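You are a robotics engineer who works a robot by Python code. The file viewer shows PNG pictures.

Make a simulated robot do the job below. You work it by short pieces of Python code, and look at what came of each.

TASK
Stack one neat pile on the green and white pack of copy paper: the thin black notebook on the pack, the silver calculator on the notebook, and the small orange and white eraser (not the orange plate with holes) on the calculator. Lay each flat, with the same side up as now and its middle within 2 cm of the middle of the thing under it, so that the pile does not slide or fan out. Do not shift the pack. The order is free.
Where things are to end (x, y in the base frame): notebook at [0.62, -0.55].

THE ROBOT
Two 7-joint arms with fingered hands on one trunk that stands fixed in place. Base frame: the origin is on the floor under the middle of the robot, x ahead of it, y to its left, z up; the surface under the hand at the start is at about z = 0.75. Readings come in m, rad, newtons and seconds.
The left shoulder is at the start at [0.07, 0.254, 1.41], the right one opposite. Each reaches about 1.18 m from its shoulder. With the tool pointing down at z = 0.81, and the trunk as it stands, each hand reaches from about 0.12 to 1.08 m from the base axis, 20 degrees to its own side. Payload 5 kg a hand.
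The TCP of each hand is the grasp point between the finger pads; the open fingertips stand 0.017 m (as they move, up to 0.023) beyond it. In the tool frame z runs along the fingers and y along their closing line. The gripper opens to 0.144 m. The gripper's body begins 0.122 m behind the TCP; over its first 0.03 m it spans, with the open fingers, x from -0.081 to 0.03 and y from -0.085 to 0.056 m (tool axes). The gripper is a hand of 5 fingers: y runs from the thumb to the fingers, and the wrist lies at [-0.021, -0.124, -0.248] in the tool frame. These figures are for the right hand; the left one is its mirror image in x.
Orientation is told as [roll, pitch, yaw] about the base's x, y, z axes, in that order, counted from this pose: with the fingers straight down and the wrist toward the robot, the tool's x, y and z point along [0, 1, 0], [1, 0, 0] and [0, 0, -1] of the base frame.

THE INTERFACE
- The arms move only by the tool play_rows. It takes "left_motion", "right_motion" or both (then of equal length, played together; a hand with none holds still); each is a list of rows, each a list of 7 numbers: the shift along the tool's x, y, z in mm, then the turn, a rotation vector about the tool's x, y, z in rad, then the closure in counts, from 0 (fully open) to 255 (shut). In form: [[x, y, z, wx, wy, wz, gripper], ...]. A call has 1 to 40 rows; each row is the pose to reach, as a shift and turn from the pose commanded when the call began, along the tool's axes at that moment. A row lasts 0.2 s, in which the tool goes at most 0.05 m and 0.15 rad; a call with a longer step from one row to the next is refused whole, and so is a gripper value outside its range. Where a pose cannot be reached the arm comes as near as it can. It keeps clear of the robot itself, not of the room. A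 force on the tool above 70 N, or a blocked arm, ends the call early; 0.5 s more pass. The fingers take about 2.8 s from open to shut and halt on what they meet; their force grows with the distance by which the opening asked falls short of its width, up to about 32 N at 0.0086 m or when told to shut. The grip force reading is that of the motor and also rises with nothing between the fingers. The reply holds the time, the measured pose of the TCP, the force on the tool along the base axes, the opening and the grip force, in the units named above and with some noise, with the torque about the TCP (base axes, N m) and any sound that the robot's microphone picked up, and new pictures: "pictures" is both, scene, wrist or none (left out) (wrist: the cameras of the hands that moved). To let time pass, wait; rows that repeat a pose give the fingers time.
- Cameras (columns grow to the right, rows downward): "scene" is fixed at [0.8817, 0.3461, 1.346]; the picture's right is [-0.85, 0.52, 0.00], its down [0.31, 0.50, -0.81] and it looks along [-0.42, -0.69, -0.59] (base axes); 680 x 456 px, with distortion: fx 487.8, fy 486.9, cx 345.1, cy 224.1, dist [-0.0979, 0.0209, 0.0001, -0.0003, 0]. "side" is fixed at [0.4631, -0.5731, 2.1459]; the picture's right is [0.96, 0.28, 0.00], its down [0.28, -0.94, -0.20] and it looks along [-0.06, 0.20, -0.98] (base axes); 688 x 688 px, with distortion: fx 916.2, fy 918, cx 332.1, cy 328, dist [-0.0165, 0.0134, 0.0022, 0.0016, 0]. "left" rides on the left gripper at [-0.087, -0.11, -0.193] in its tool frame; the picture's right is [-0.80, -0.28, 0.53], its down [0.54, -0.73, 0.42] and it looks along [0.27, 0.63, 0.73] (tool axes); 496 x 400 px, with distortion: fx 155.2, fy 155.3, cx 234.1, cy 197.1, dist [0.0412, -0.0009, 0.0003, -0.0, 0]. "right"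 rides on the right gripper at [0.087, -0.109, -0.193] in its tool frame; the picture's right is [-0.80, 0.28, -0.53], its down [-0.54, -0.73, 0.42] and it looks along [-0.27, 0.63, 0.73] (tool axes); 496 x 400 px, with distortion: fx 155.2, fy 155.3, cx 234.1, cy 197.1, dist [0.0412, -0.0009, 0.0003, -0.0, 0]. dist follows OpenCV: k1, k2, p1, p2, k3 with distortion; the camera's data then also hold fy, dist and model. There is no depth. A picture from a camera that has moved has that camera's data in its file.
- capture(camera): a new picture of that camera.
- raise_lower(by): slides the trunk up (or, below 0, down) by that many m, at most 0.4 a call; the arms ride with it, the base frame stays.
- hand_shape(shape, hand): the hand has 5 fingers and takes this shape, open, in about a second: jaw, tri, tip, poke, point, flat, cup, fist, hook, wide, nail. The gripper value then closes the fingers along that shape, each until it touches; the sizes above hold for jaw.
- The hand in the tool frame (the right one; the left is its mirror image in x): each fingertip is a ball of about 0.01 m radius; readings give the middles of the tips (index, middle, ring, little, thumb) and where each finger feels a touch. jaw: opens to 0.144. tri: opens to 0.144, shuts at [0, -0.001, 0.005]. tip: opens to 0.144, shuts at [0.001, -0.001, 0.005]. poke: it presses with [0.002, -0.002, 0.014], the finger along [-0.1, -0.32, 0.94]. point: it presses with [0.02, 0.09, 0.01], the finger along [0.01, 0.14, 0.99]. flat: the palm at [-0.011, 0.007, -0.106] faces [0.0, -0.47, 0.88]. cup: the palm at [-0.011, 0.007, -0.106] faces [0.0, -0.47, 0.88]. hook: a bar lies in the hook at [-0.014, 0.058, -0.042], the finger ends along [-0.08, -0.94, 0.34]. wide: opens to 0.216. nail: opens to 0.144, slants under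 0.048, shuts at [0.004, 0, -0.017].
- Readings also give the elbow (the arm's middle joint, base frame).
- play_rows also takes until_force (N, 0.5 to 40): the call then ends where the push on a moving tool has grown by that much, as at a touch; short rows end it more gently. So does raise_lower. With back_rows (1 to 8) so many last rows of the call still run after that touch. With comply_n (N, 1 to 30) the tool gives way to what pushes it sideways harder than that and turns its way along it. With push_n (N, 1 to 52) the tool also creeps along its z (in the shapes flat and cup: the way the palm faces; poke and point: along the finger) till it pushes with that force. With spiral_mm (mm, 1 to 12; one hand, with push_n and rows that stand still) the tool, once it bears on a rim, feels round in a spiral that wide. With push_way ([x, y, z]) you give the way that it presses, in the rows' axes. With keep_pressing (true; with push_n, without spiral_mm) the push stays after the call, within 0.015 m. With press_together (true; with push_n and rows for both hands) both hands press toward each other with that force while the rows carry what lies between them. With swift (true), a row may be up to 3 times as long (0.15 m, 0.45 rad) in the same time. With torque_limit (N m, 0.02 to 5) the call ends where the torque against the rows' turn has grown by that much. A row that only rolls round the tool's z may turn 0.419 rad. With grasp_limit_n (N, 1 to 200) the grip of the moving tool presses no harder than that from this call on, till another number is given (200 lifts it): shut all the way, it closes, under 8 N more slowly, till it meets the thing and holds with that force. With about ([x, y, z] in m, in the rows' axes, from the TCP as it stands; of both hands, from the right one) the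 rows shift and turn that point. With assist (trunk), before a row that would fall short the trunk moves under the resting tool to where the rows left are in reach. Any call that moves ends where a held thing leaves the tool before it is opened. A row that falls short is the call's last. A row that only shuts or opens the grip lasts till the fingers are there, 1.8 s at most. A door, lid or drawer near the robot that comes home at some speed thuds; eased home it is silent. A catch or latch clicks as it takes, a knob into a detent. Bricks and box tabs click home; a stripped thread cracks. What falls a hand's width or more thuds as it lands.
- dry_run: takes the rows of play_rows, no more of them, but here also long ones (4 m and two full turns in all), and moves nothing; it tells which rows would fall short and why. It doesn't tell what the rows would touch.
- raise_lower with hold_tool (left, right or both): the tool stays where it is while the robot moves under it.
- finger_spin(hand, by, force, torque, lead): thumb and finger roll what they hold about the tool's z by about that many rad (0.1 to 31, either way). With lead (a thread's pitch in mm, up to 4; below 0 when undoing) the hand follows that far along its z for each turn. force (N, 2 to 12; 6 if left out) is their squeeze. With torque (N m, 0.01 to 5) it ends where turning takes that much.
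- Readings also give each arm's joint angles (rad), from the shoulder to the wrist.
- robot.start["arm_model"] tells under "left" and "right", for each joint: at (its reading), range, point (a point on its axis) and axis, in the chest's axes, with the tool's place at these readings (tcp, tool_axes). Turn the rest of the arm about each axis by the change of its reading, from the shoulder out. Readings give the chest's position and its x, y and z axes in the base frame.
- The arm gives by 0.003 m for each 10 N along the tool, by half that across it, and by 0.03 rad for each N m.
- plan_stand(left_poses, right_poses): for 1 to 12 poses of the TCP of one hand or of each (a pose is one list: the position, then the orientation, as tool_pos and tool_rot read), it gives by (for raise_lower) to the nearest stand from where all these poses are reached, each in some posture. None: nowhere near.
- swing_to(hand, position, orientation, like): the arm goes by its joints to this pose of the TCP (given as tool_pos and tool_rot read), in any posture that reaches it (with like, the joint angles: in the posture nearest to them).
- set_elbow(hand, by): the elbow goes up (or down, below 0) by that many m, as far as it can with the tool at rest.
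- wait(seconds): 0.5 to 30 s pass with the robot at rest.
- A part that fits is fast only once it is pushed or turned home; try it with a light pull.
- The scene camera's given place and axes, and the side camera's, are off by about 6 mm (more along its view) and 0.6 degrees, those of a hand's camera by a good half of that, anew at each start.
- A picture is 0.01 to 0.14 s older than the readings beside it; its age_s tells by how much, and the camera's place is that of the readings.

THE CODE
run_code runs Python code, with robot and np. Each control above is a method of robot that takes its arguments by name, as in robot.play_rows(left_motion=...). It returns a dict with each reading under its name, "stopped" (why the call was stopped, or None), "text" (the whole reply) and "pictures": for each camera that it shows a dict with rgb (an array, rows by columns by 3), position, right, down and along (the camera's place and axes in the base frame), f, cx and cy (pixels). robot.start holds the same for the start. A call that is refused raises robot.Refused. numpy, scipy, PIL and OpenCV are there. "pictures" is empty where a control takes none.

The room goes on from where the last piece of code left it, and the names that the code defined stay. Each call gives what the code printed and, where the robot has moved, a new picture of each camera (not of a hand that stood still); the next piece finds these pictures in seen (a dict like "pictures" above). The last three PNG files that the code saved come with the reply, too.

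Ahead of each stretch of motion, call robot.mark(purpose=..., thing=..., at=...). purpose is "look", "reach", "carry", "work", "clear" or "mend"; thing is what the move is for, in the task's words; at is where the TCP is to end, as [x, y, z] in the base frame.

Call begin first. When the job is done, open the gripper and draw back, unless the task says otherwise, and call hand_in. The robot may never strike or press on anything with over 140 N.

Request:
begin()

```text
The code runs in /workdir/runs/start0.
time: 0.0
left_tool_pos: [0.5087, 0.0011, 0.9996]
left_tool_rot: [0.002, 0.001, 0.0]
left_contact_force: [0.1, -0.3, -0.1]
left_ft_torque: [0.0, -0.01, -0.02]
left_opening: 0.1435
left_gripper_force: 0.0
left_shape: jaw
left_fingertips: [[-0.0087, 0.0809, 0.0049], [0.0169, 0.0815, 0.0061], [0.0386, 0.0823, -0.0005], [0.061, 0.0801, -0.0264], [0.0006, -0.0828, 0.0032]]
left_joint angles: [0.031, -0.115, -0.595, 2.33, -0.426, -1.824, 0.344]
left_elbow: [0.1134, 0.183, 0.9462]
right_tool_pos: [0.3424, -0.4966, 0.9548]
right_tool_rot: [0.0, 0.002, 0.002]
right_contact_force: [0.1, -0.4, 0.2]
right_ft_torque: [-0.01, 0.02, -0.02]
right_opening: 0.1435
right_gripper_force: 0.1
right_shape: jaw
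right_fingertips: [[0.0101, 0.0812, 0.0055], [-0.0162, 0.0823, 0.0054], [-0.0385, 0.0829, 0.0007], [-0.0608, 0.0799, -0.0261], [0.0009, -0.0831, 0.0033]]
right_joint angles: [-1.077, 0.724, 0.714, 2.477, 0.787, -0.939, 0.272]
right_elbow: [-0.2149, -0.5815, 1.228]
trunk travel left (down, up): [-0.508, 0.432]
chest position: [0.002, -0.0031, 1.4101]
chest axes: [[1.0, 0.0, -0.0016], [0.0, 1.0, 0.0025], [0.0016, -0.0025, 1.0]]
at 0 s; pictures: scene, right, left, side
```

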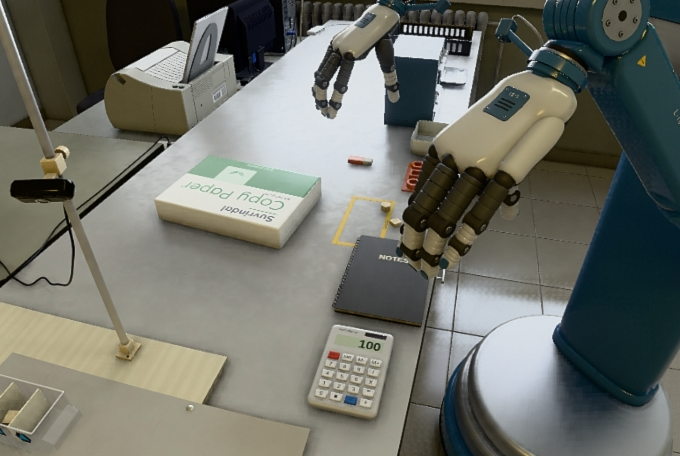

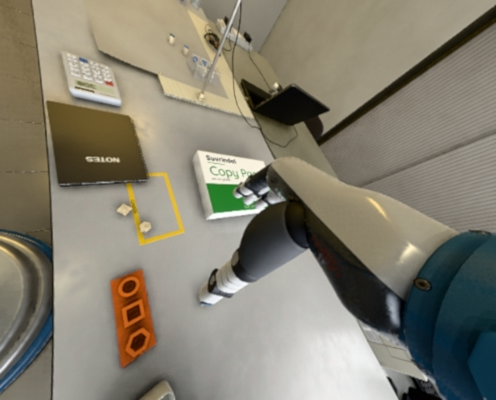

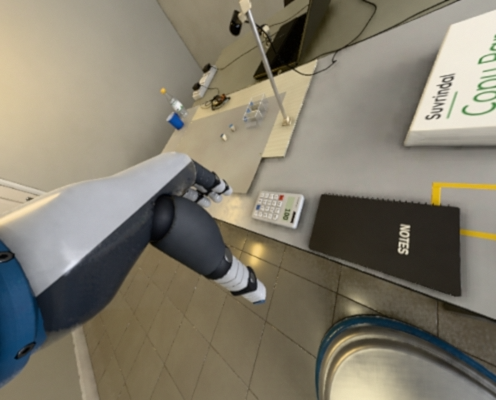

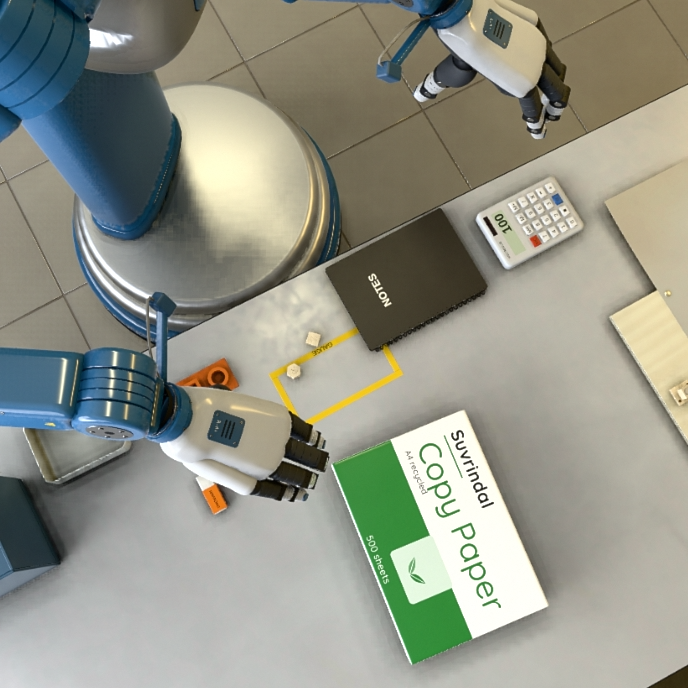

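```python
import numpy as np, cv2, json
from PIL import Image
S=robot.start
print(S.keys())
for k,p in S['pictures'].items():
    print(k,{a:(b if a!='rgb' else b.shape) for a,b in p.items()})
print(S['arm_model'])
P0=S['pictures']
def crop(p,box,s,name):
    im=Image.fromarray(p['rgb']).crop(box)
    im=im.resize((im.width*s,im.height*s),Image.BICUBIC)
    im.save(name)
crop(P0['side'],(300,150,620,400),4,'a.png')
crop(P0['scene'],(280,130,480,440),4,'b.png')
crop(P0['side'],(160,340,570,680),3,'c.png')
```

```text
dict_keys(['stopped', 'text', 'time', 'left_tool_pos', 'left_tool_rot', 'left_contact_force', 'left_ft_torque', 'left_opening', 'left_gripper_force', 'left_shape', 'left_fingertips', 'left_joint angles', 'left_elbow', 'right_tool_pos', 'right_tool_rot', 'right_contact_force', 'right_ft_torque', 'right_opening', 'right_gripper_force', 'right_shape', 'right_fingertips', 'right_joint angles', 'right_elbow', 'trunk travel left (down, up)', 'chest position', 'chest axes', 'pictures', 'arm_model'])
scene {'position': array([0.8817, 0.3461, 1.346 ]), 'right': array([-0.8521,  0.5233,  0.    ]), 'down': array([ 0.3079,  0.5013, -0.8086]), 'along': array([-0.4232, -0.6891, -0.5883]), 'f': 487.8, 'cx': 345.1, 'cy': 224.1, 'fy': 486.9, 'dist': array([-0.0979,  0.0209,  0.0001, -0.0003,  0.    ]), 'model': 'radial', 'age_s': 0.07, 'rgb': (456, 680, 3)}
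right {'position': array([ 0.231 , -0.4096,  1.1485]), 'right': array([ 0.2858, -0.7968,  0.5323]), 'down': array([-0.7268, -0.5423, -0.4216]), 'along': array([ 0.6247, -0.2664, -0.7341]), 'f': 155.2, 'cx': 234.1, 'cy': 197.1, 'fy': 155.3, 'dist': array([ 0.0412, -0.0009,  0.0003, -0.    ,  0.    ]), 'model': 'radial', 'age_s': 0.029, 'rgb': (400, 496, 3)}
left {'position': array([ 0.3996, -0.0872,  1.1912]), 'right': array([-0.2849, -0.795 , -0.5355]), 'down': array([-0.7267,  0.5434, -0.4202]), 'along': array([ 0.6251,  0.2695, -0.7326]), 'f': 155.2, 'cx': 234.1, 'cy': 197.1, 'fy': 155.3, 'dist': array([ 0.0412, -0.0009,  0.0003, -0.    ,  0.    ]), 'model': 'radial', 'age_s': 0.029, 'rgb': (400, 496, 3)}
side {'position': array([ 0.4631, -0.5731,  2.1459]), 'right': array([0.9594, 0.2821, 0.    ]), 'down': array([ 0.2761, -0.9392, -0.2043]), 'along': array([-0.0576,  0.196 , -0.9789]), 'f': 916.2, 'cx': 332.1, 'cy': 328.0, 'fy': 918.0, 'dist': array([-0.0165,  0.0134,  0.0022,  0.0016,  0.    ]), 'model': 'radial', 'age_s': 0.123, 'rgb': (688, 688, 3)}
{'left': {'at': [0.03124, -0.11432, -0.59533, 2.33089, -0.42569, -1.82369, 0.34366], 'range': [[-1.15192, 2.96706], [-0.40143, 2.56563], [-2.56563, 2.56563], [0.03491, 2.51327], [-2.86234, 2.86234], [-2.00713, 2.00713], [-3.00197, 3.00197]], 'point': [[0.0677, 0.1752, 0.0001], [0.0677, 0.2572, -0.0001], [0.0723, 0.2408, -0.1395], [0.112, 0.1831, -0.4614], [0.2124, 0.1219, -0.3806], [0.3816, 0.0269, -0.16], [0.4148, 0.0268, -0.2039]], 'axis': [[0.0, -1.0, 0.0025], [0.9995, 0.0001, 0.0329], [-0.0327, 0.1165, 0.9926], [-0.5635, -0.8224, 0.078], [-0.5758, 0.3233, -0.751], [-0.2686, -0.9423, -0.1997], [-0.6035, 0.003, 0.7973]], 'slides': [False, False, False, False, False, False, False], 'tcp': [0.5064, 0.0047, -0.4079], 'tool_axes':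 [[0.0, 1.0, -0.0038], [1.0, 0.0, 0.0021], [0.0021, -0.0038, -1.0]]}, 'right': {'at': [-1.07634, 0.72449, 0.71419, 2.4761, 0.78627, -0.93899, 0.27314], 'range': [[-1.15192, 2.96706], [-0.40143, 2.56563], [-2.56563, 2.56563], [0.03491, 2.51327], [-2.86234, 2.86234], [-2.00713, 2.00713], [-3.00197, 3.00197]], 'point': [[0.0677, -0.1682, 0.001], [0.0677, -0.2503, 0.0012], [-0.0248, -0.3434, -0.0487], [-0.2144, -0.5781, -0.181], [-0.0733, -0.5759, -0.2017], [0.2133, -0.5117, -0.2025], [0.2465, -0.5119, -0.2464]], 'axis': [[0.0, -1.0, 0.0025], [-0.476, 0.0022, 0.8794], [-0.6585, -0.6636, -0.3549], [0.1286, -0.5638, 0.8158], [0.9758, 0.2185, -0.0028], [0.2159, -0.962, 0.167], [0.6036, -0.0029, -0.7973]], 'slides': [False, False, False, False, False, False, False], 'tcp': [0.3382, -0.4914, -0.4505], 'tool_axes': [[-0.0009, 1.0, -0.0044], [1.0, 0.0009, 0.0022], [0.0022, -0.0044, -1.0]]}}
at 0 s; pictures: a.png, b.png, c.png
```

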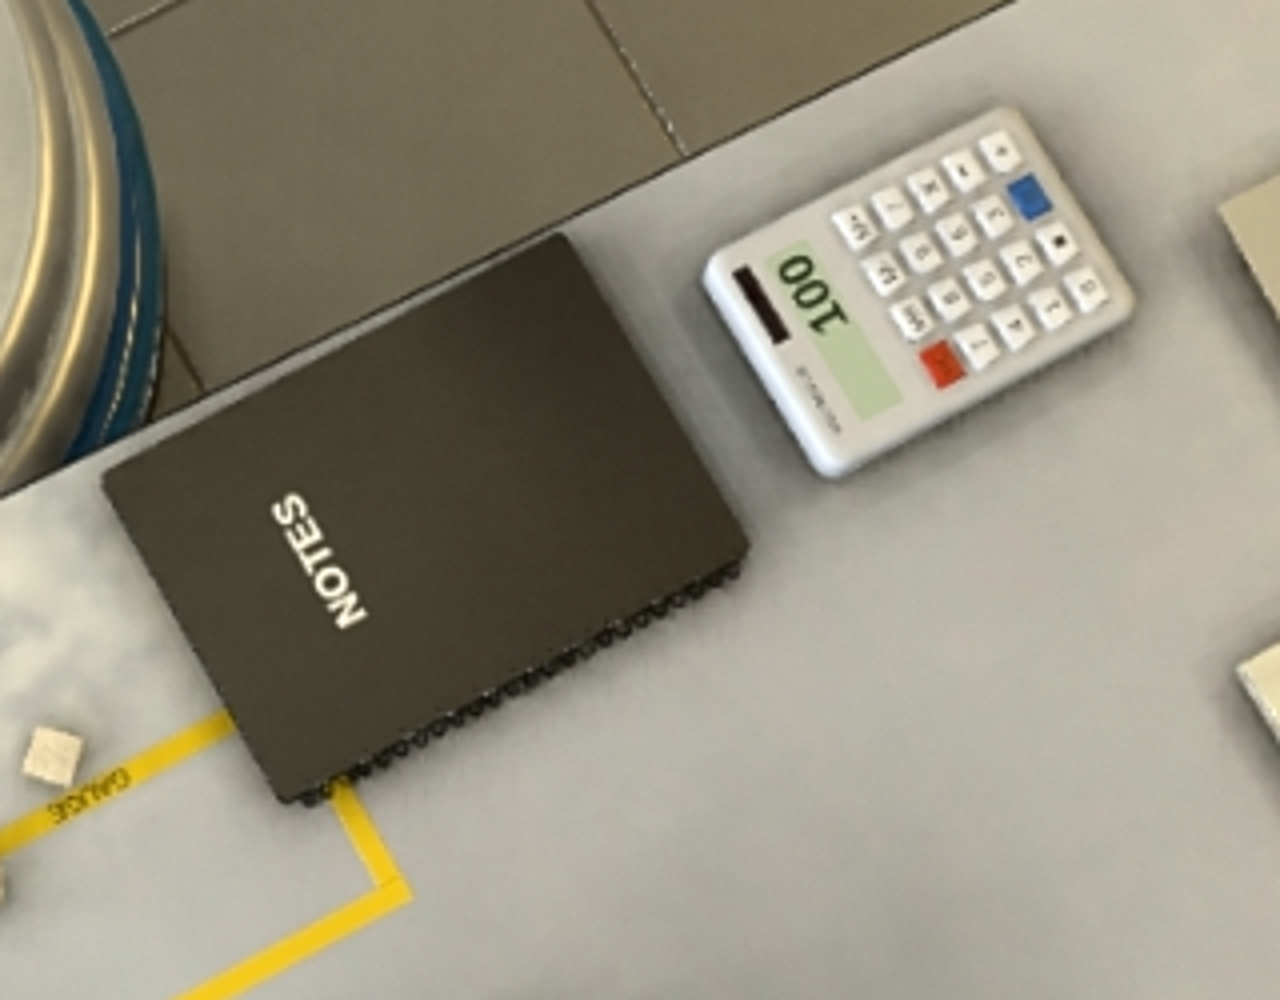

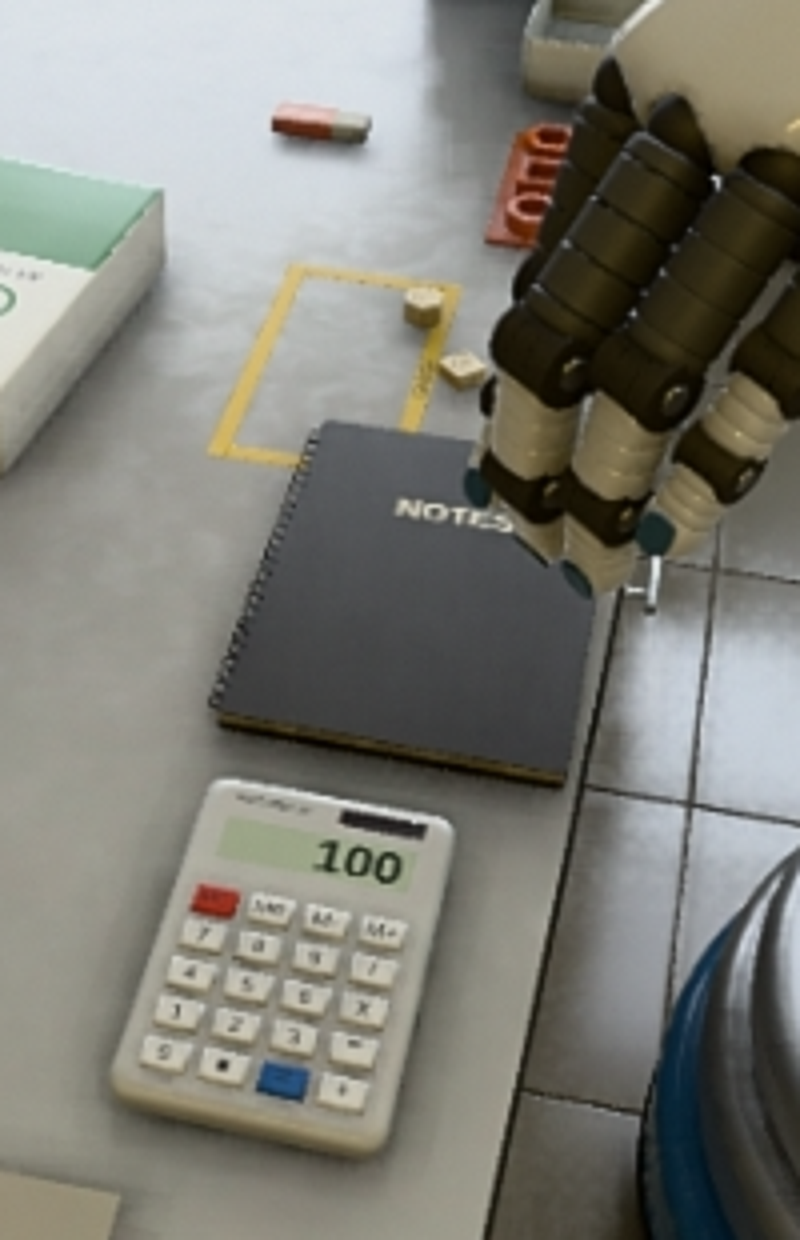

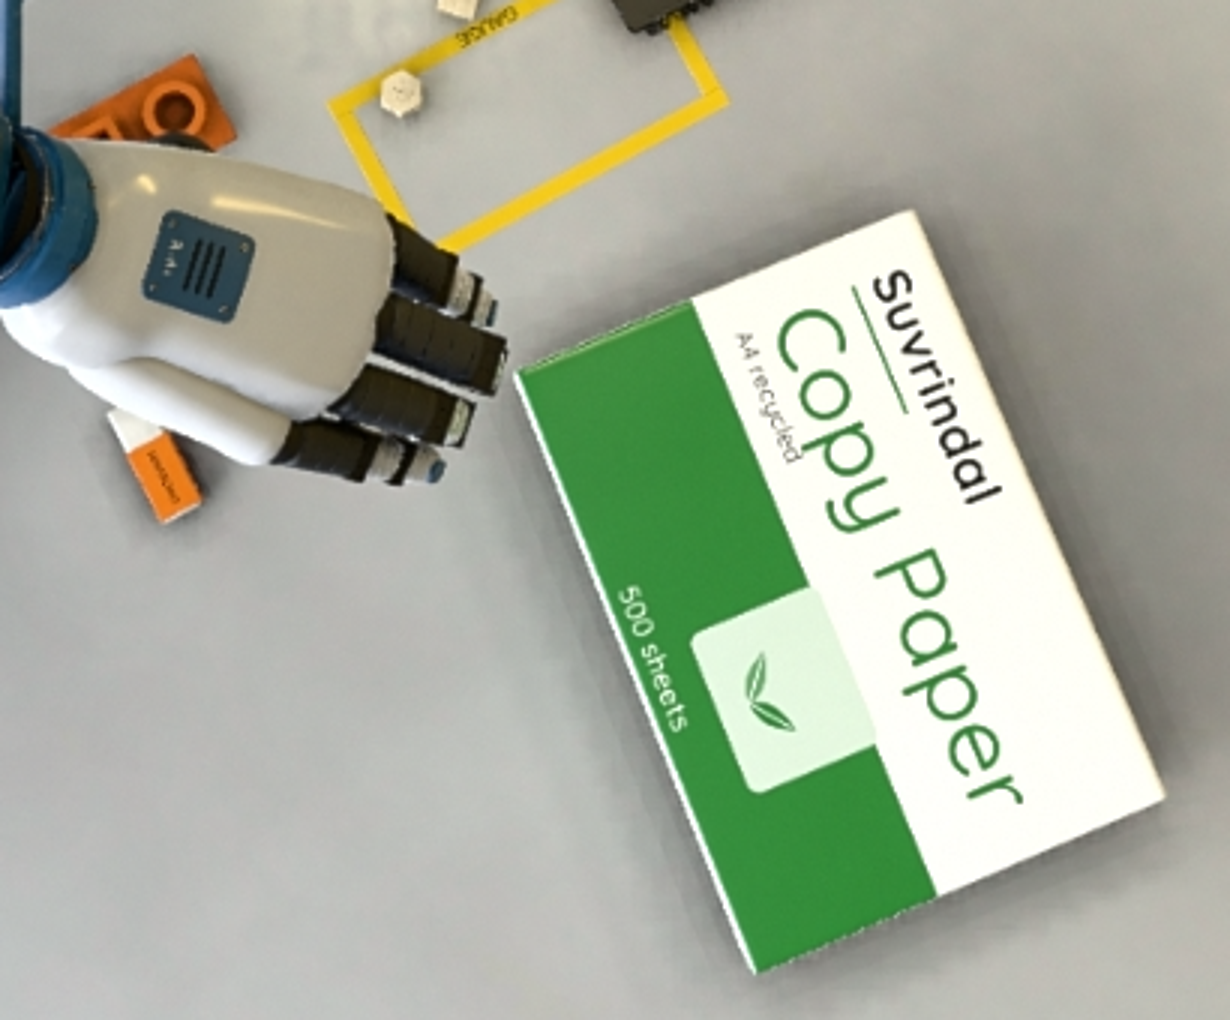

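```python
def camR(p): return np.stack([p['right'],p['down'],p['along']])
def K(p): return np.array([[p['f'],0,p['cx']],[0,p['fy'],p['cy']],[0,0,1]])
def ray(p,uv):
    n=cv2.undistortPointsIter(np.array([[uv]],float),K(p),np.array(p['dist'],float),None,None,(3,100,1e-9))[0,0]
    d=camR(p).T@np.array([n[0],n[1],1]); return np.array(p['position']),d/np.linalg.norm(d)
def onz(p,uv,z):
    o,d=ray(p,uv); return o+d*(z-o[2])/d[2]
def proj(p,X):
    X=np.atleast_2d(X); c=(X-p['position'])@camR(p).T
    x=c[:,0]/c[:,2];y=c[:,1]/c[:,2];r2=x*x+y*y;k1,k2,p1,p2,k3=p['dist']
    f=1+k1*r2+k2*r2*r2+k3*r2**3
    xd=x*f+2*p1*x*y+p2*(r2+2*x*x); yd=y*f+p1*(r2+2*y*y)+2*p2*x*y
    return np.stack([p['f']*xd+p['cx'],p['fy']*yd+p['cy']],1)
def tri(obs):
    A=np.zeros((3,3));b=np.zeros(3)
    for p,uv in obs:
        o,d=ray(p,uv);M=np.eye(3)-np.outer(d,d);A+=M;b+=M@o
    X=np.linalg.solve(A,b)
    return X,[np.round(proj(p,X)[0]-uv,1) for p,uv in obs]
def grid(p,box,s,name,step=10,pts=None,gamma=1.0):
    from PIL import ImageDraw
    a=p['rgb']
    if gamma!=1.0: a=(255*(a/255.)**gamma).astype(np.uint8)
    im=Image.fromarray(a).crop(box); im=im.resize((im.width*s,im.height*s),Image.BICUBIC)
    d=ImageDraw.Draw(im)
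    if step:
      for u in range((box[0]//step+1)*step,box[2],step):
        X=(u-box[0]+.5)*s; d.line([(X,0),(X,8)],fill='red'); d.text((X+2,8),str(u),fill='red')
      for v in range((box[1]//step+1)*step,box[3],step):
        Y=(v-box[1]+.5)*s; d.line([(0,Y),(8,Y)],fill='red'); d.text((10,Y-5),str(v),fill='red')
    if pts is not None:
        for q in pts:
            X=(q[0]-box[0]+.5)*s;Y=(q[1]-box[1]+.5)*s
            d.line([(X-5,Y),(X+5,Y)],fill='cyan');d.line([(X,Y-5),(X,Y+5)],fill='cyan')
    im.save(name)
def cp(box,s,q): return (box[0]+q[0]/s-.5,box[1]+q[1]/s-.5)
np.set_printoptions(precision=4,suppress=True,linewidth=150)
sd,sc,pl,pr=P0['side'],P0['scene'],P0['left'],P0['right']
A=lambda q:cp((300,150),4,q);B=lambda q:cp((280,130),4,q);C=lambda q:cp((160,340),3,q)
print('nb',[onz(sd,A(q),.76) for q in [(101,477),(563,230),(752,550),(283,806)]])
print('calc',[onz(sd,A(q),.765) for q in [(695,262),(1010,97),(1143,305),(826,485)]])
print('pack',[onz(sd,C(q),.80) for q in [(515,373),(912,210),(1166,797),(756,973)]])
print('eraser',[onz(sd,C(q),.762) for q in [(108,413),(165,523),(203,503)]])
print('edge',[onz(sd,A(q),.75) for q in [(0,497),(1015,2)]])
grid(pl,(230,170,496,320),5,'a.png',gamma=.7)
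grid(pr,(30,40,290,260),5,'b.png',gamma=.7)
grid(sc,(140,140,400,260),5,'c.png')
```

```text
nb [array([ 0.3438, -0.208 ,  0.76  ]), array([ 0.4911, -0.0588,  0.76  ]), array([ 0.5957, -0.1646,  0.76  ]), array([ 0.448 , -0.3136,  0.76  ])]
calc [array([ 0.5445, -0.0587,  0.765 ]), array([0.6478, 0.0438, 0.765 ]), array([ 0.7184, -0.0259,  0.765 ]), array([ 0.6164, -0.1326,  0.765 ])]
pack [array([ 0.4394, -0.4973,  0.8   ]), array([ 0.604 , -0.3664,  0.8   ]), array([ 0.7887, -0.6   ,  0.8   ]), array([ 0.6244, -0.7302,  0.8   ])]
eraser [array([ 0.2499, -0.5713,  0.762 ]), array([ 0.2935, -0.6143,  0.762 ]), array([ 0.3086, -0.5997,  0.762 ])]
edge [array([ 0.307 , -0.2244,  0.75  ]), array([0.6422, 0.0909, 0.75  ])]
at 0 s; pictures: a.png, b.png, c.png
```

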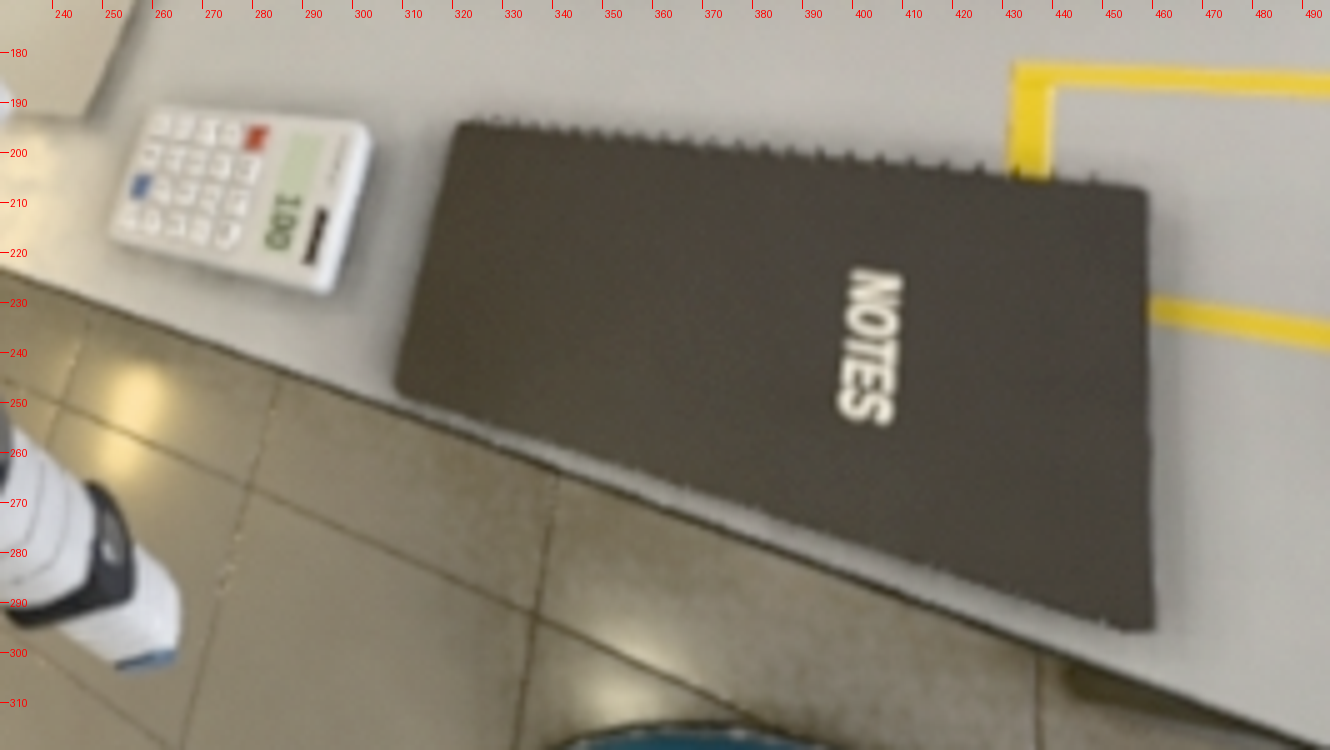

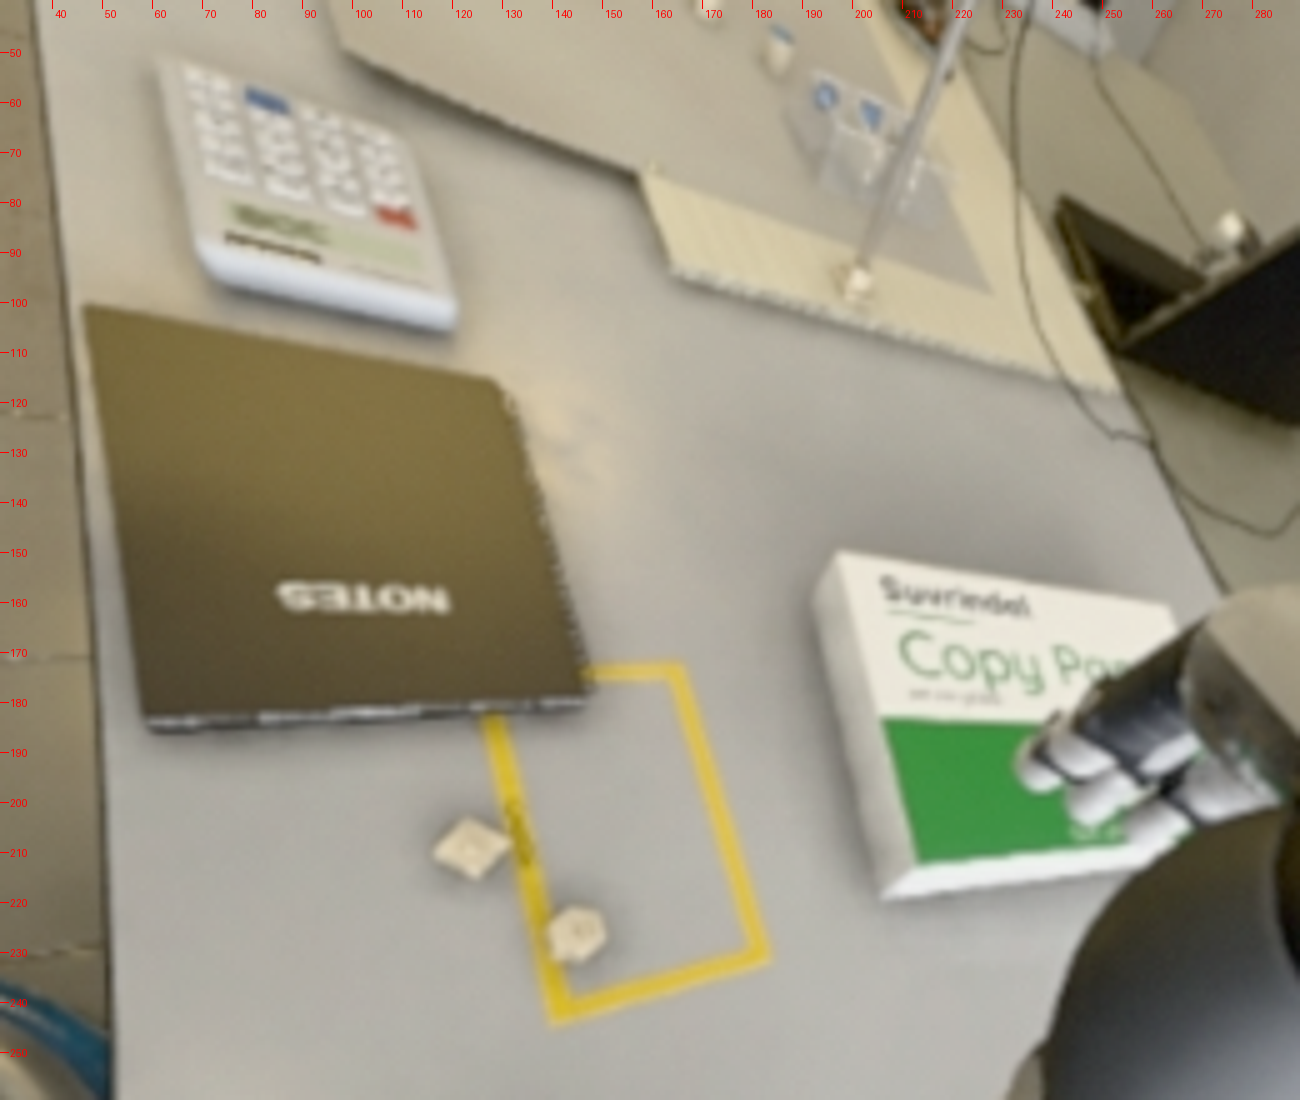

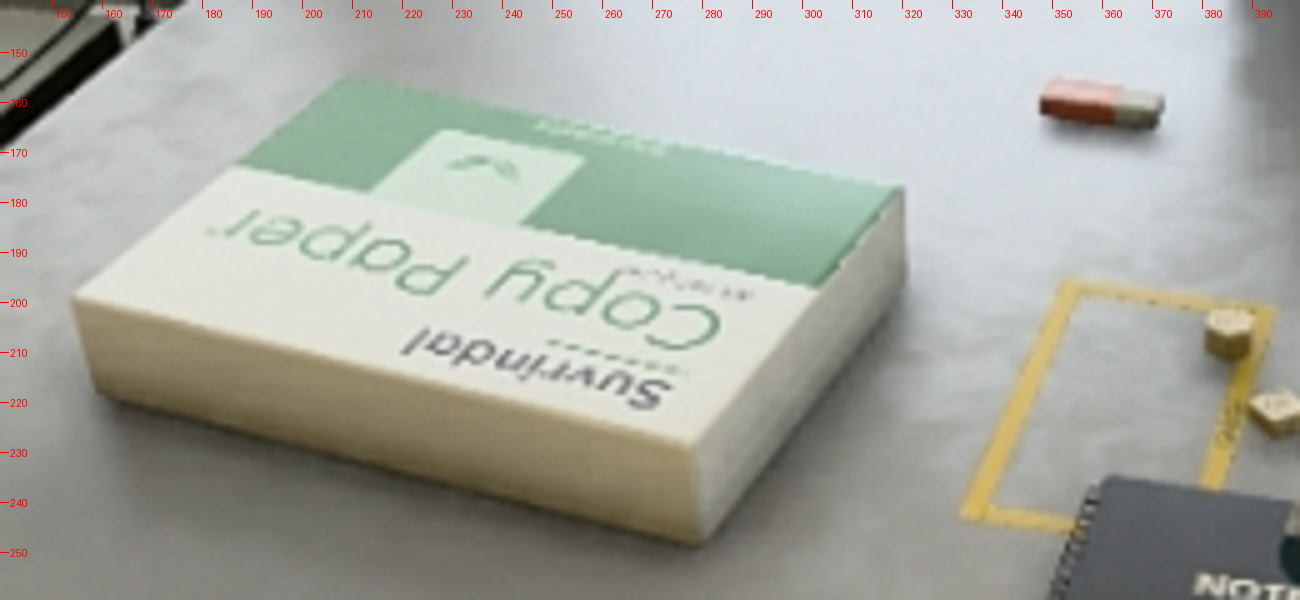

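```python
from scipy.optimize import least_squares
from scipy.spatial.transform import Rotation as Rot
L=lambda q:cp((230,170),5,q);Rr=lambda q:cp((30,40),5,q);D=lambda q:cp((140,140),5,q)
obs={
 'y1':{'side':A((412,897)),'scene':D((960,518)),'left':L((1012,62)),'right':Rr((683,662))},
 'y2':{'side':C((328,103)),'scene':D((1277,305)),'right':Rr((551,1026))},
 'y3':{'scene':D((1063,281)),'right':Rr((772,961))},
 'n1':{'side':A((101,477)),'left':L((1155,632)),'right':Rr((143,717))},
 'n2':{'side':A((563,230)),'left':L((392,390)),'right':Rr((83,303)),'scene':B((568,772))},
 'n3':{'side':A((752,550)),'left':L((456,121)),'right':Rr((499,380)),'scene':B((217,710))},
 'n4':{'side':A((283,806)),'left':L((1149,188)),'right':Rr((586,699)),'scene':B((321,420))},
 'p1':{'side':C((518,373)),'scene':D((905,186)),'right':Rr((918,866))},
 'p2':{'side':C((912,210)),'scene':D((694,445)),'right':Rr((838,550))},
 'p3':{'side':C((1166,797)),'scene':D((72,298)),'right':Rr((1168,603))},
 'p4':{'side':C((757,973)),'scene':D((345,75))},
 'p2b':{'scene':D((699,547)),'right':Rr((812,603))},
 'red':{'side':A((941,364)),'scene':B((215,899)),'left':L((256,138)),'right':Rr((397,217))},
 'blue':{'side':A((1028,197)),'scene':B((283,1080)),'left':L((141,187)),'right':Rr((266,99))},
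 'hex':{'side':C((401,92)),'scene':B((424,297)),'right':Rr((579,931))},
}
for k,o in obs.items():
    X,e=tri([(P0[c],uv) for c,uv in o.items()]); print(k,X,e)
def adj(p,d):
    q=dict(p);R=Rot.from_rotvec(d[3:]).as_matrix()
    q['position']=p['position']+d[:3]
    for a in('right','down','along'): q[a]=R@p[a]
    return q
cams=['side','scene','left','right'];names=list(obs)
X0=np.array([tri([(P0[c],uv) for c,uv in obs[k].items()])[0] for k in names])
def res(v):
    r=[];cs={c:adj(P0[c],v[6*i:6*i+6]) for i,c in enumerate(cams)}
    X=dict(zip(names,v[24:].reshape(-1,3)))
    for i,c in enumerate(cams):
        s=1 if i<2 else .6
        r+=list(v[6*i:6*i+3]/(.005*s))+list(v[6*i+3:6*i+6]/(.007*s))
    for k in names:
        for c,uv in obs[k].items(): r+=list((proj(cs[c],X[k])[0]-uv)/.5)
    for g in (['y1','y2','y3','p2b'],['n1','n2','n3','n4'],['p1','p2','p3','p4']):
        z=np.array([X[k][2] for k in g]); r+=list((z-z.mean())/.0005)
    r+=list((X['p2']-X['p2b'])[:2]/.001)
    return np.array(r)
s=least_squares(res,np.r_[np.zeros(24),X0.ravel()],loss='soft_l1')
print(s.cost,s.x[:24].reshape(4,6))
XX=dict(zip(names,s.x[24:].reshape(-1,3)))
for k in names: print(k,XX[k])
CD={c:s.x[6*i:6*i+6] for i,c in enumerate(cams)}
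CA={c:adj(P0[c],CD[c]) for c in cams}
```

```text
y1 [ 0.5084 -0.3303  0.7427] [array([1.9, 0.3]), array([-4.3, -2.2]), array([2., 4.]), array([-1.6, -0.4])]
y2 [ 0.3067 -0.3886  0.74  ] [array([ 0.1, -0.1]), array([-3.3, -0.7]), array([-4.1,  1.5])]
y3 [ 0.3772 -0.4575  0.7405] [array([-2.9, -1.3]), array([-2.9,  1. ])]
n1 [ 0.348  -0.2096  0.7563] [array([2.3, 2.3]), array([3.3, 3.8]), array([-0.9, -0.6])]
n2 [ 0.4948 -0.0569  0.7513] [array([1.9, 1.3]), array([0.6, 3. ]), array([-2.4, -1.4]), array([-3.6, -0.7])]
n3 [ 0.5992 -0.1625  0.7536] [array([1.9, 0.4]), array([1.2, 2.6]), array([-1.3, -1.1]), array([-3.8, -1.6])]
n4 [ 0.4509 -0.3118  0.7524] [array([2. , 0.3]), array([1.7, 4.4]), array([-1. , -0.1]), array([-3.4, -1.7])]
p1 [ 0.4394 -0.4945  0.7928] [array([-0.4, -1.5]), array([-3.5, -1.7]), array([-2.3,  1.1])]
p2 [ 0.6031 -0.3642  0.7929] [array([-0.9, -1. ]), array([-3.3, -1.6]), array([-1.6,  0.5])]
p3 [ 0.7858 -0.5969  0.7948] [array([-2.3, -3.2]), array([-3.7, -1.7]), array([-0.6,  0.8])]
p4 [ 0.62   -0.7291  0.7904] [array([-3.7, -2.7]), array([-2.6, -0.1])]
p2b [ 0.6026 -0.3658  0.7409] [array([-2.2, -1.4]), array([-1.5,  0.4])]
red [ 0.6519 -0.0706  0.7603] [array([2.2, 0.7]), array([-2.9, -1.5]), array([0.9, 2.2]), array([-1.1, -1.3])]
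blue [0.6696 0.0083 0.7563] [array([2.3, 0.7]), array([-2.3, -1.4]), array([0.6, 1.9]), array([-0.9, -1.2])]
hex [ 0.343  -0.3745  0.7524] [array([0.5, 0.1]), array([-3.2, -1. ]), array([-4. ,  1.3])]
14.957418729861086 [[ 0.0001 -0.0006 -0.0013 -0.0015 -0.0053  0.0014]
 [ 0.0004  0.0016  0.0065 -0.0014 -0.0019  0.0167]
 [-0.0014 -0.0003 -0.0033 -0.0005  0.0014 -0.0022]
 [ 0.0012 -0.0001  0.0014  0.0012 -0.0015 -0.0023]]
y1 [ 0.513  -0.3335  0.7427]
y2 [ 0.3143 -0.3929  0.7429]
y3 [ 0.385  -0.4628  0.7427]
n1 [ 0.3503 -0.2101  0.7542]
n2 [ 0.4977 -0.0607  0.754 ]
n3 [ 0.603  -0.1655  0.754 ]
n4 [ 0.4551 -0.3149  0.7538]
p1 [ 0.4477 -0.4992  0.7942]
p2 [ 0.6113 -0.368   0.7942]
p3 [ 0.7973 -0.602   0.7942]
p4 [ 0.633  -0.7332  0.7944]
p2b [ 0.6115 -0.3686  0.7428]
red [ 0.6553 -0.0733  0.7605]
blue [0.6726 0.0057 0.7567]
hex [ 0.3502 -0.3787  0.7565]
at 0 s; pictures: none, as the robot has not moved
```

```python
from scipy.spatial.transform import Slerp
R0=np.array([[0,1,0],[1,0,0],[0,0,-1.]]).T
def Rm(rpy): return Rot.from_euler('xyz',rpy).as_matrix()@R0
def rpy(R): return Rot.from_matrix(R@R0.T).as_euler('xyz')
def Ryaw(deg,tx=0,ty=0): return Rm([0,0,np.radians(deg)])@Rot.from_rotvec(np.radians([tx,ty,0])).as_matrix()
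last=S
def pose(h,r=None):
    r=r or last
    return np.array(r[h+'_tool_pos']),Rm(r[h+'_tool_rot'])
def rel(p0,Ra,p,R,g): return [*map(float,Ra.T@(np.array(p)-p0)*1000),*map(float,Rot.from_matrix(Ra.T@R).as_rotvec()),float(g)]
nb=np.array([XX[k] for k in['n1','n2','n3','n4']]);pk=np.array([XX[k] for k in['p1','p2','p3','p4']])
nbc=nb.mean(0);pkc=pk.mean(0)
ang=lambda v:np.degrees(np.arctan2(v[1],v[0]))
print(nbc,ang(nb[2]+nb[3]-nb[0]-nb[1]),ang(nb[1]+nb[2]-nb[0]-nb[3]),[np.linalg.norm(nb[i]-nb[i-1]) for i in range(4)])
print(pkc,ang(pk[1]+pk[2]-pk[0]-pk[3]),ang(pk[2]+pk[3]-pk[0]-pk[1]),[np.linalg.norm(pk[i]-pk[i-1]) for i in range(4)])
ZT=.743
un=np.array([np.cos(np.radians(-44.8)),np.sin(np.radians(-44.8)),0]);vn=np.array([-un[1],un[0],0])
for c,qs in [('side',[A((0,497)),A((1015,2)),A((400,303))]),('left',[L((0,268)),L((1290,742)),L((700,518))]),('right',[Rr((38,0)),Rr((113,1090)),Rr((88,560))]),('scene',[B((487,1238)),B((617,600))])]:
    print(c,[np.round([(onz(CA[c],q,ZT)-nbc)@un,(onz(CA[c],q,ZT)-nbc)@vn],4) for q in qs])
p0,Ra=pose('right')
rows=[rel(p0,Ra,[.476,-.188,.85],Ryaw(-44.8),0),rel(p0,Ra,[.476,-.188,.755],Ryaw(-44.8),0),rel(p0,Ra,[.55,-.35,.86],Ryaw(0),0),rel(p0,Ra,[.622,-.55,.81],Ryaw(38.6),0),rel(p0,Ra,[.6,-.3,.9],Ryaw(0),0),rel(p0,Ra,[.638,-.045,.76],Ryaw(-45),0),rel(p0,Ra,[.622,-.55,.83],Ryaw(38.6),0),rel(p0,Ra,[.29,-.595,.76],Ryaw(45),0)]
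print(robot.dry_run(right_motion=rows)['text'])
print(robot.plan_stand(right_poses=[[.476,-.188,.755,0,0,-.78],[.622,-.55,.81,0,0,.67],[.638,-.045,.76,0,0,-.78],[.29,-.595,.76,0,0,.79]]))
grid(sc,(320,225,440,335),10,'a.png',gamma=.7)
grid(sd,(360,270,500,360),9,'b.png',gamma=.6)
```

```text
[ 0.4765 -0.1878  0.754 ] -44.955184273273886 45.34481228785544 [np.float64(0.14820602926438275), np.float64(0.20988601455873662), np.float64(0.1485128892875446), np.float64(0.21026882129763055)]
[ 0.6223 -0.5506  0.7942] 38.66275974848282 -51.57868812442356 [np.float64(0.2984691840501035), np.float64(0.2096483541465211), np.float64(0.29896481840600975), np.float64(0.21022800929306226)]
side [array([-0.0885, -0.1421]), array([-0.0737,  0.3199]), array([-0.0822,  0.0363])]
left [array([-0.0734,  0.3728]), array([-0.09  , -0.1285]), array([-0.0844, -0.0075])]
right [array([-0.0734,  0.3137]), array([-0.0903, -0.2392]), array([-0.0843, -0.0236])]
scene [array([-0.0757,  0.3103]), array([-0.0837, -0.0174])]
right hand would fall short: row 1, 6 (row 1: joint 4 at its end (1 is at the shoulder); short by 0.314 m and 0.698 rad; another posture of the arm reaches the last pose; with assist the robot looks for a place from which the rows are in reach)
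right fingertips at the last pose, as now bent (base frame): [[0.339, -0.53, 0.757], [0.358, -0.547, 0.756], [0.374, -0.562, 0.762], [0.388, -0.58, 0.788], [0.229, -0.652, 0.759]]
{'stopped': None, 'text': 'by: -0.3', 'by': -0.3, 'pictures': {}}
at 0 s; pictures: scene, side, a.png, b.png
```

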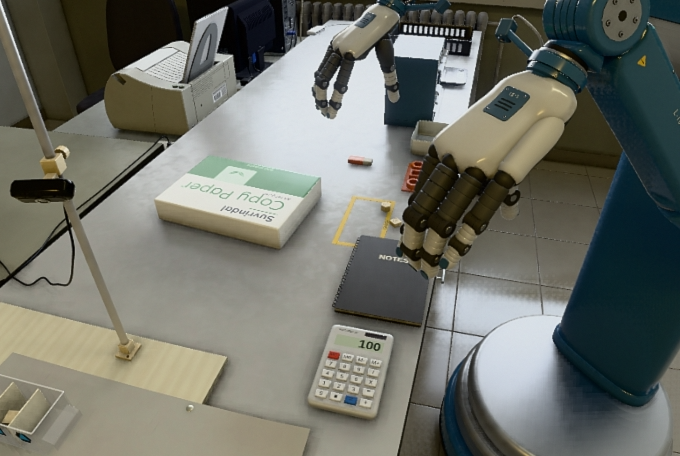

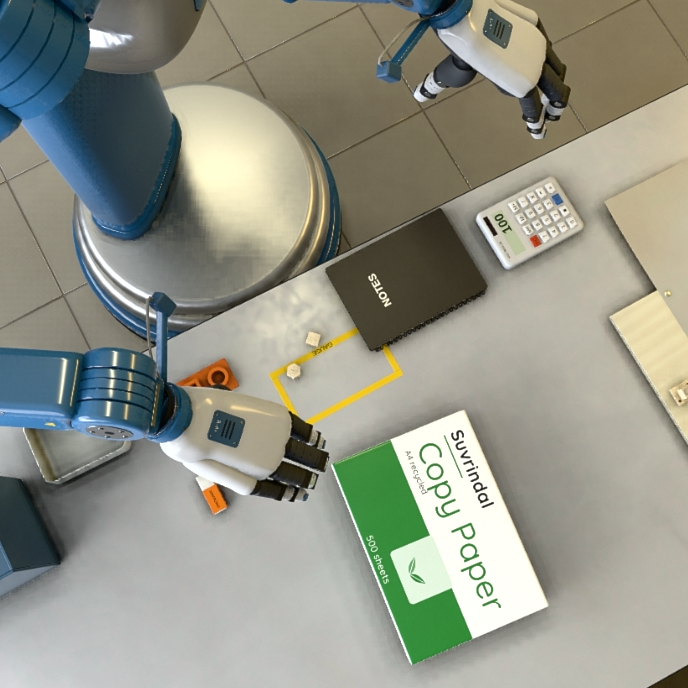

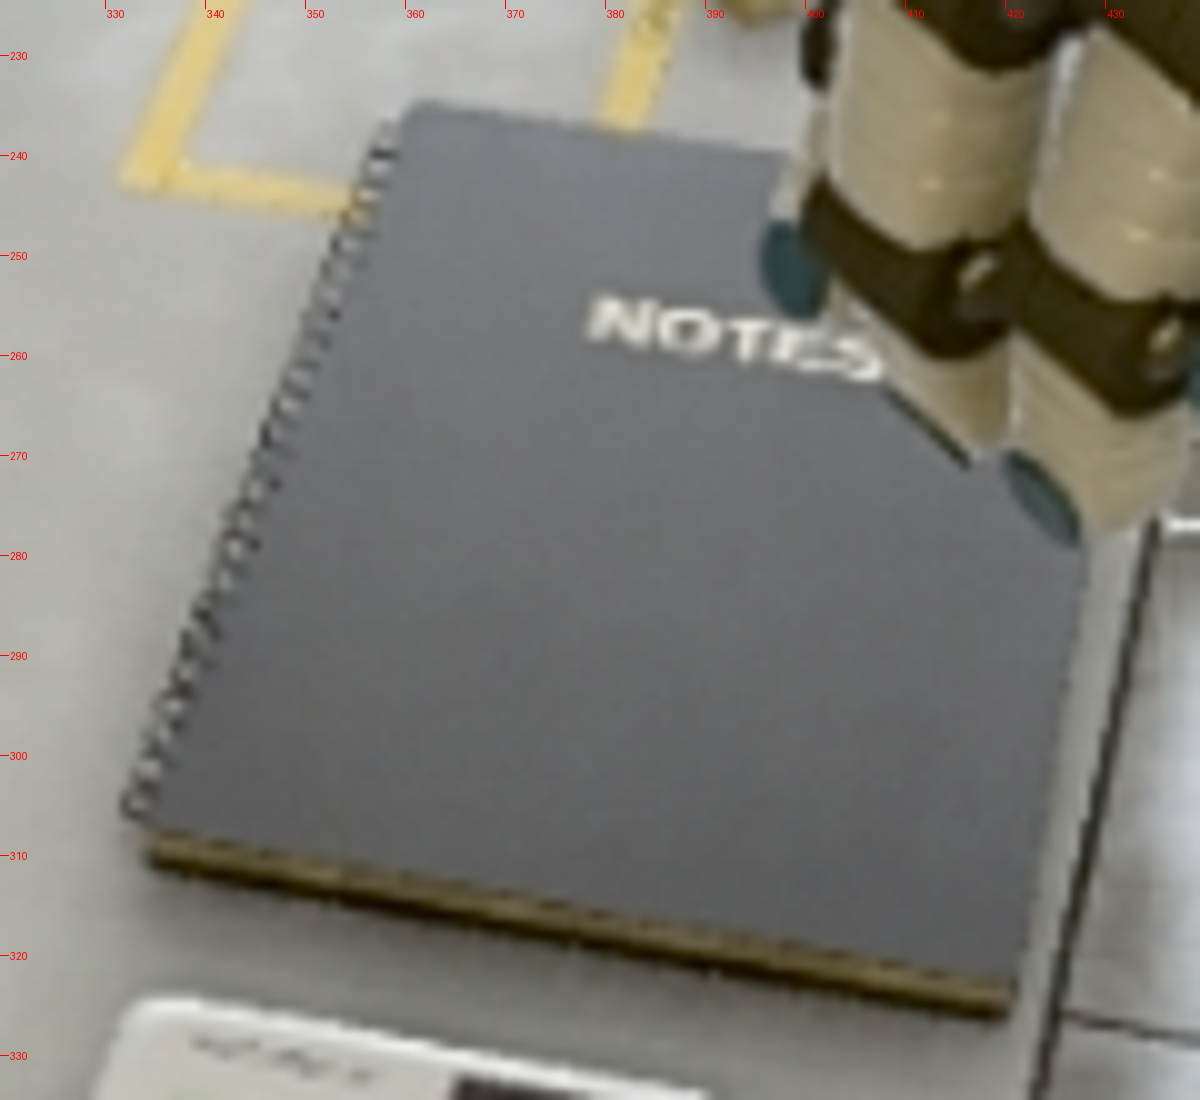

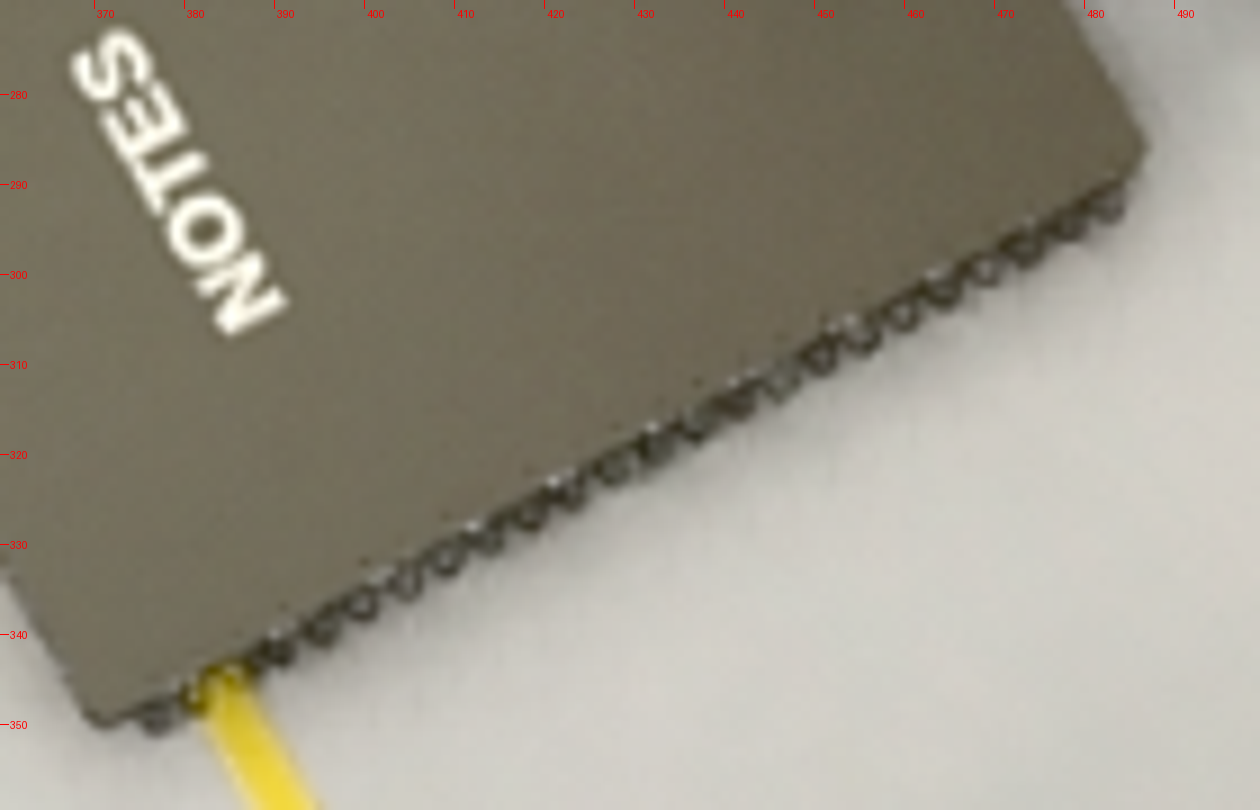

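```python
from scipy.interpolate import CubicSpline, PchipInterpolator
def path(h,wps,g0,vmax=.04,wmax=.11,n=None,r=None,ease=True):
    """wps: list of (pos,R,grip); smooth path from present pose -> rows"""
    p0,Ra=pose(h,r)
    Ps=np.array([p0]+[np.array(w[0],float) for w in wps]);Rs=[Ra]+[w[1] for w in wps];G=[g0]+[w[2] for w in wps]
    rv=np.array([Rot.from_matrix(R@Ra.T).as_rotvec() for R in Rs])
    d=np.maximum(np.linalg.norm(np.diff(Ps,axis=0),axis=1)/vmax,np.linalg.norm(np.diff(rv,axis=0),axis=1)/wmax)
    t=np.r_[0,np.cumsum(np.maximum(d,1e-3))]
    fp=PchipInterpolator(t,Ps);fr=PchipInterpolator(t,rv);fg=PchipInterpolator(t,G)
    N=n or int(np.ceil(t[-1]*(1.25 if ease else 1)))
    while True:
        u=np.arange(0,N+1)/N
        if ease:
            a=.2;u=np.where(u<a,u*u/(2*a*(1-a)),np.where(u>1-a,1-(1-u)**2/(2*a*(1-a)),(u-a/2)/(1-a)))
        s=u*t[-1]
        rows=np.array([rel(p0,Ra,fp(x),Rot.from_rotvec(fr(x)).as_matrix()@Ra,np.clip(fg(x),0,255)) for x in s])
        if n or (np.linalg.norm(np.diff(rows[:,:3],axis=0),axis=1).max()<49 and np.linalg.norm(np.diff(rows[:,3:6],axis=0),axis=1).max()<.145): break
        N+=1
    return rows[1:].tolist()
def show(r):
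    global last
    last=r; print(r['text'])
lp=[([.47,.30,1.03],Ryaw(0),0)]
rp=[([.45,-.40,.90],Ryaw(-12),0),([.478,-.189,.83],Ryaw(-44.8),0)]
rr=path('right',rp,0,vmax=.03)
ll=path('left',lp,0)
print(len(rr),len(ll))
ll=ll+[ll[-1]]*(len(rr)-len(ll))
print(robot.dry_run(left_motion=ll,right_motion=rr)['text'])
p0,Ra=pose('right')
rows=[rel(p0,Ra,[.45,-.40,.90],Ryaw(-12),0),rel(p0,Ra,[.476,-.188,.83],Ryaw(-44.8),0),rel(p0,Ra,[.476,-.188,.755],Ryaw(-44.8),0),rel(p0,Ra,[.55,-.35,.86],Ryaw(0),0),rel(p0,Ra,[.622,-.55,.81],Ryaw(38.6),0),rel(p0,Ra,[.6,-.3,.9],Ryaw(0),0),rel(p0,Ra,[.638,-.045,.85],Ryaw(-45),0),rel(p0,Ra,[.638,-.045,.76],Ryaw(-45),0),rel(p0,Ra,[.622,-.55,.83],Ryaw(38.6),0),rel(p0,Ra,[.29,-.595,.85],Ryaw(45),0),rel(p0,Ra,[.29,-.595,.76],Ryaw(45),0)]
print(robot.dry_run(right_motion=rows,left_motion=[ll[-1]]*len(rows))['text'])
```

```text
16 10
left hand would fall short: row 5, 6, 7, 8, 9, 10, 11, 12, 13, 14, 15, 16 (row 5: joint 4 at its end (1 is at the shoulder); short by 0.016 m and 0.0 rad; the last pose is in reach with the trunk moved by 0.1 m; with assist the robot looks for a place from which the rows are in reach)
left fingertips at the last pose, as now bent (base frame): [[0.551, 0.291, 1.026], [0.552, 0.316, 1.025], [0.553, 0.339, 1.031], [0.55, 0.361, 1.057], [0.387, 0.3, 1.028]]
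right fingertips at the last pose, as now bent (base frame): [[0.54, -0.238, 0.827], [0.523, -0.257, 0.826], [0.508, -0.274, 0.832], [0.49, -0.287, 0.858], [0.418, -0.129, 0.829]]
left hand would fall short: row 1, 2, 3, 4, 5, 6, 7, 8, 9, 10, 11 (row 1: joint 4 at its end (1 is at the shoulder); short by 0.171 m and 0.0 rad; the last pose is in reach with the trunk moved by 0.1 m; with assist the robot looks for a place from which the rows are in reach)
left fingertips at the last pose, as now bent (base frame): [[0.551, 0.291, 1.026], [0.552, 0.316, 1.025], [0.553, 0.339, 1.031], [0.55, 0.361, 1.057], [0.387, 0.3, 1.028]]
right fingertips at the last pose, as now bent (base frame): [[0.339, -0.53, 0.757], [0.358, -0.547, 0.756], [0.374, -0.562, 0.762], [0.388, -0.58, 0.788], [0.229, -0.652, 0.759]]
at 0 s; pictures: scene, side
```

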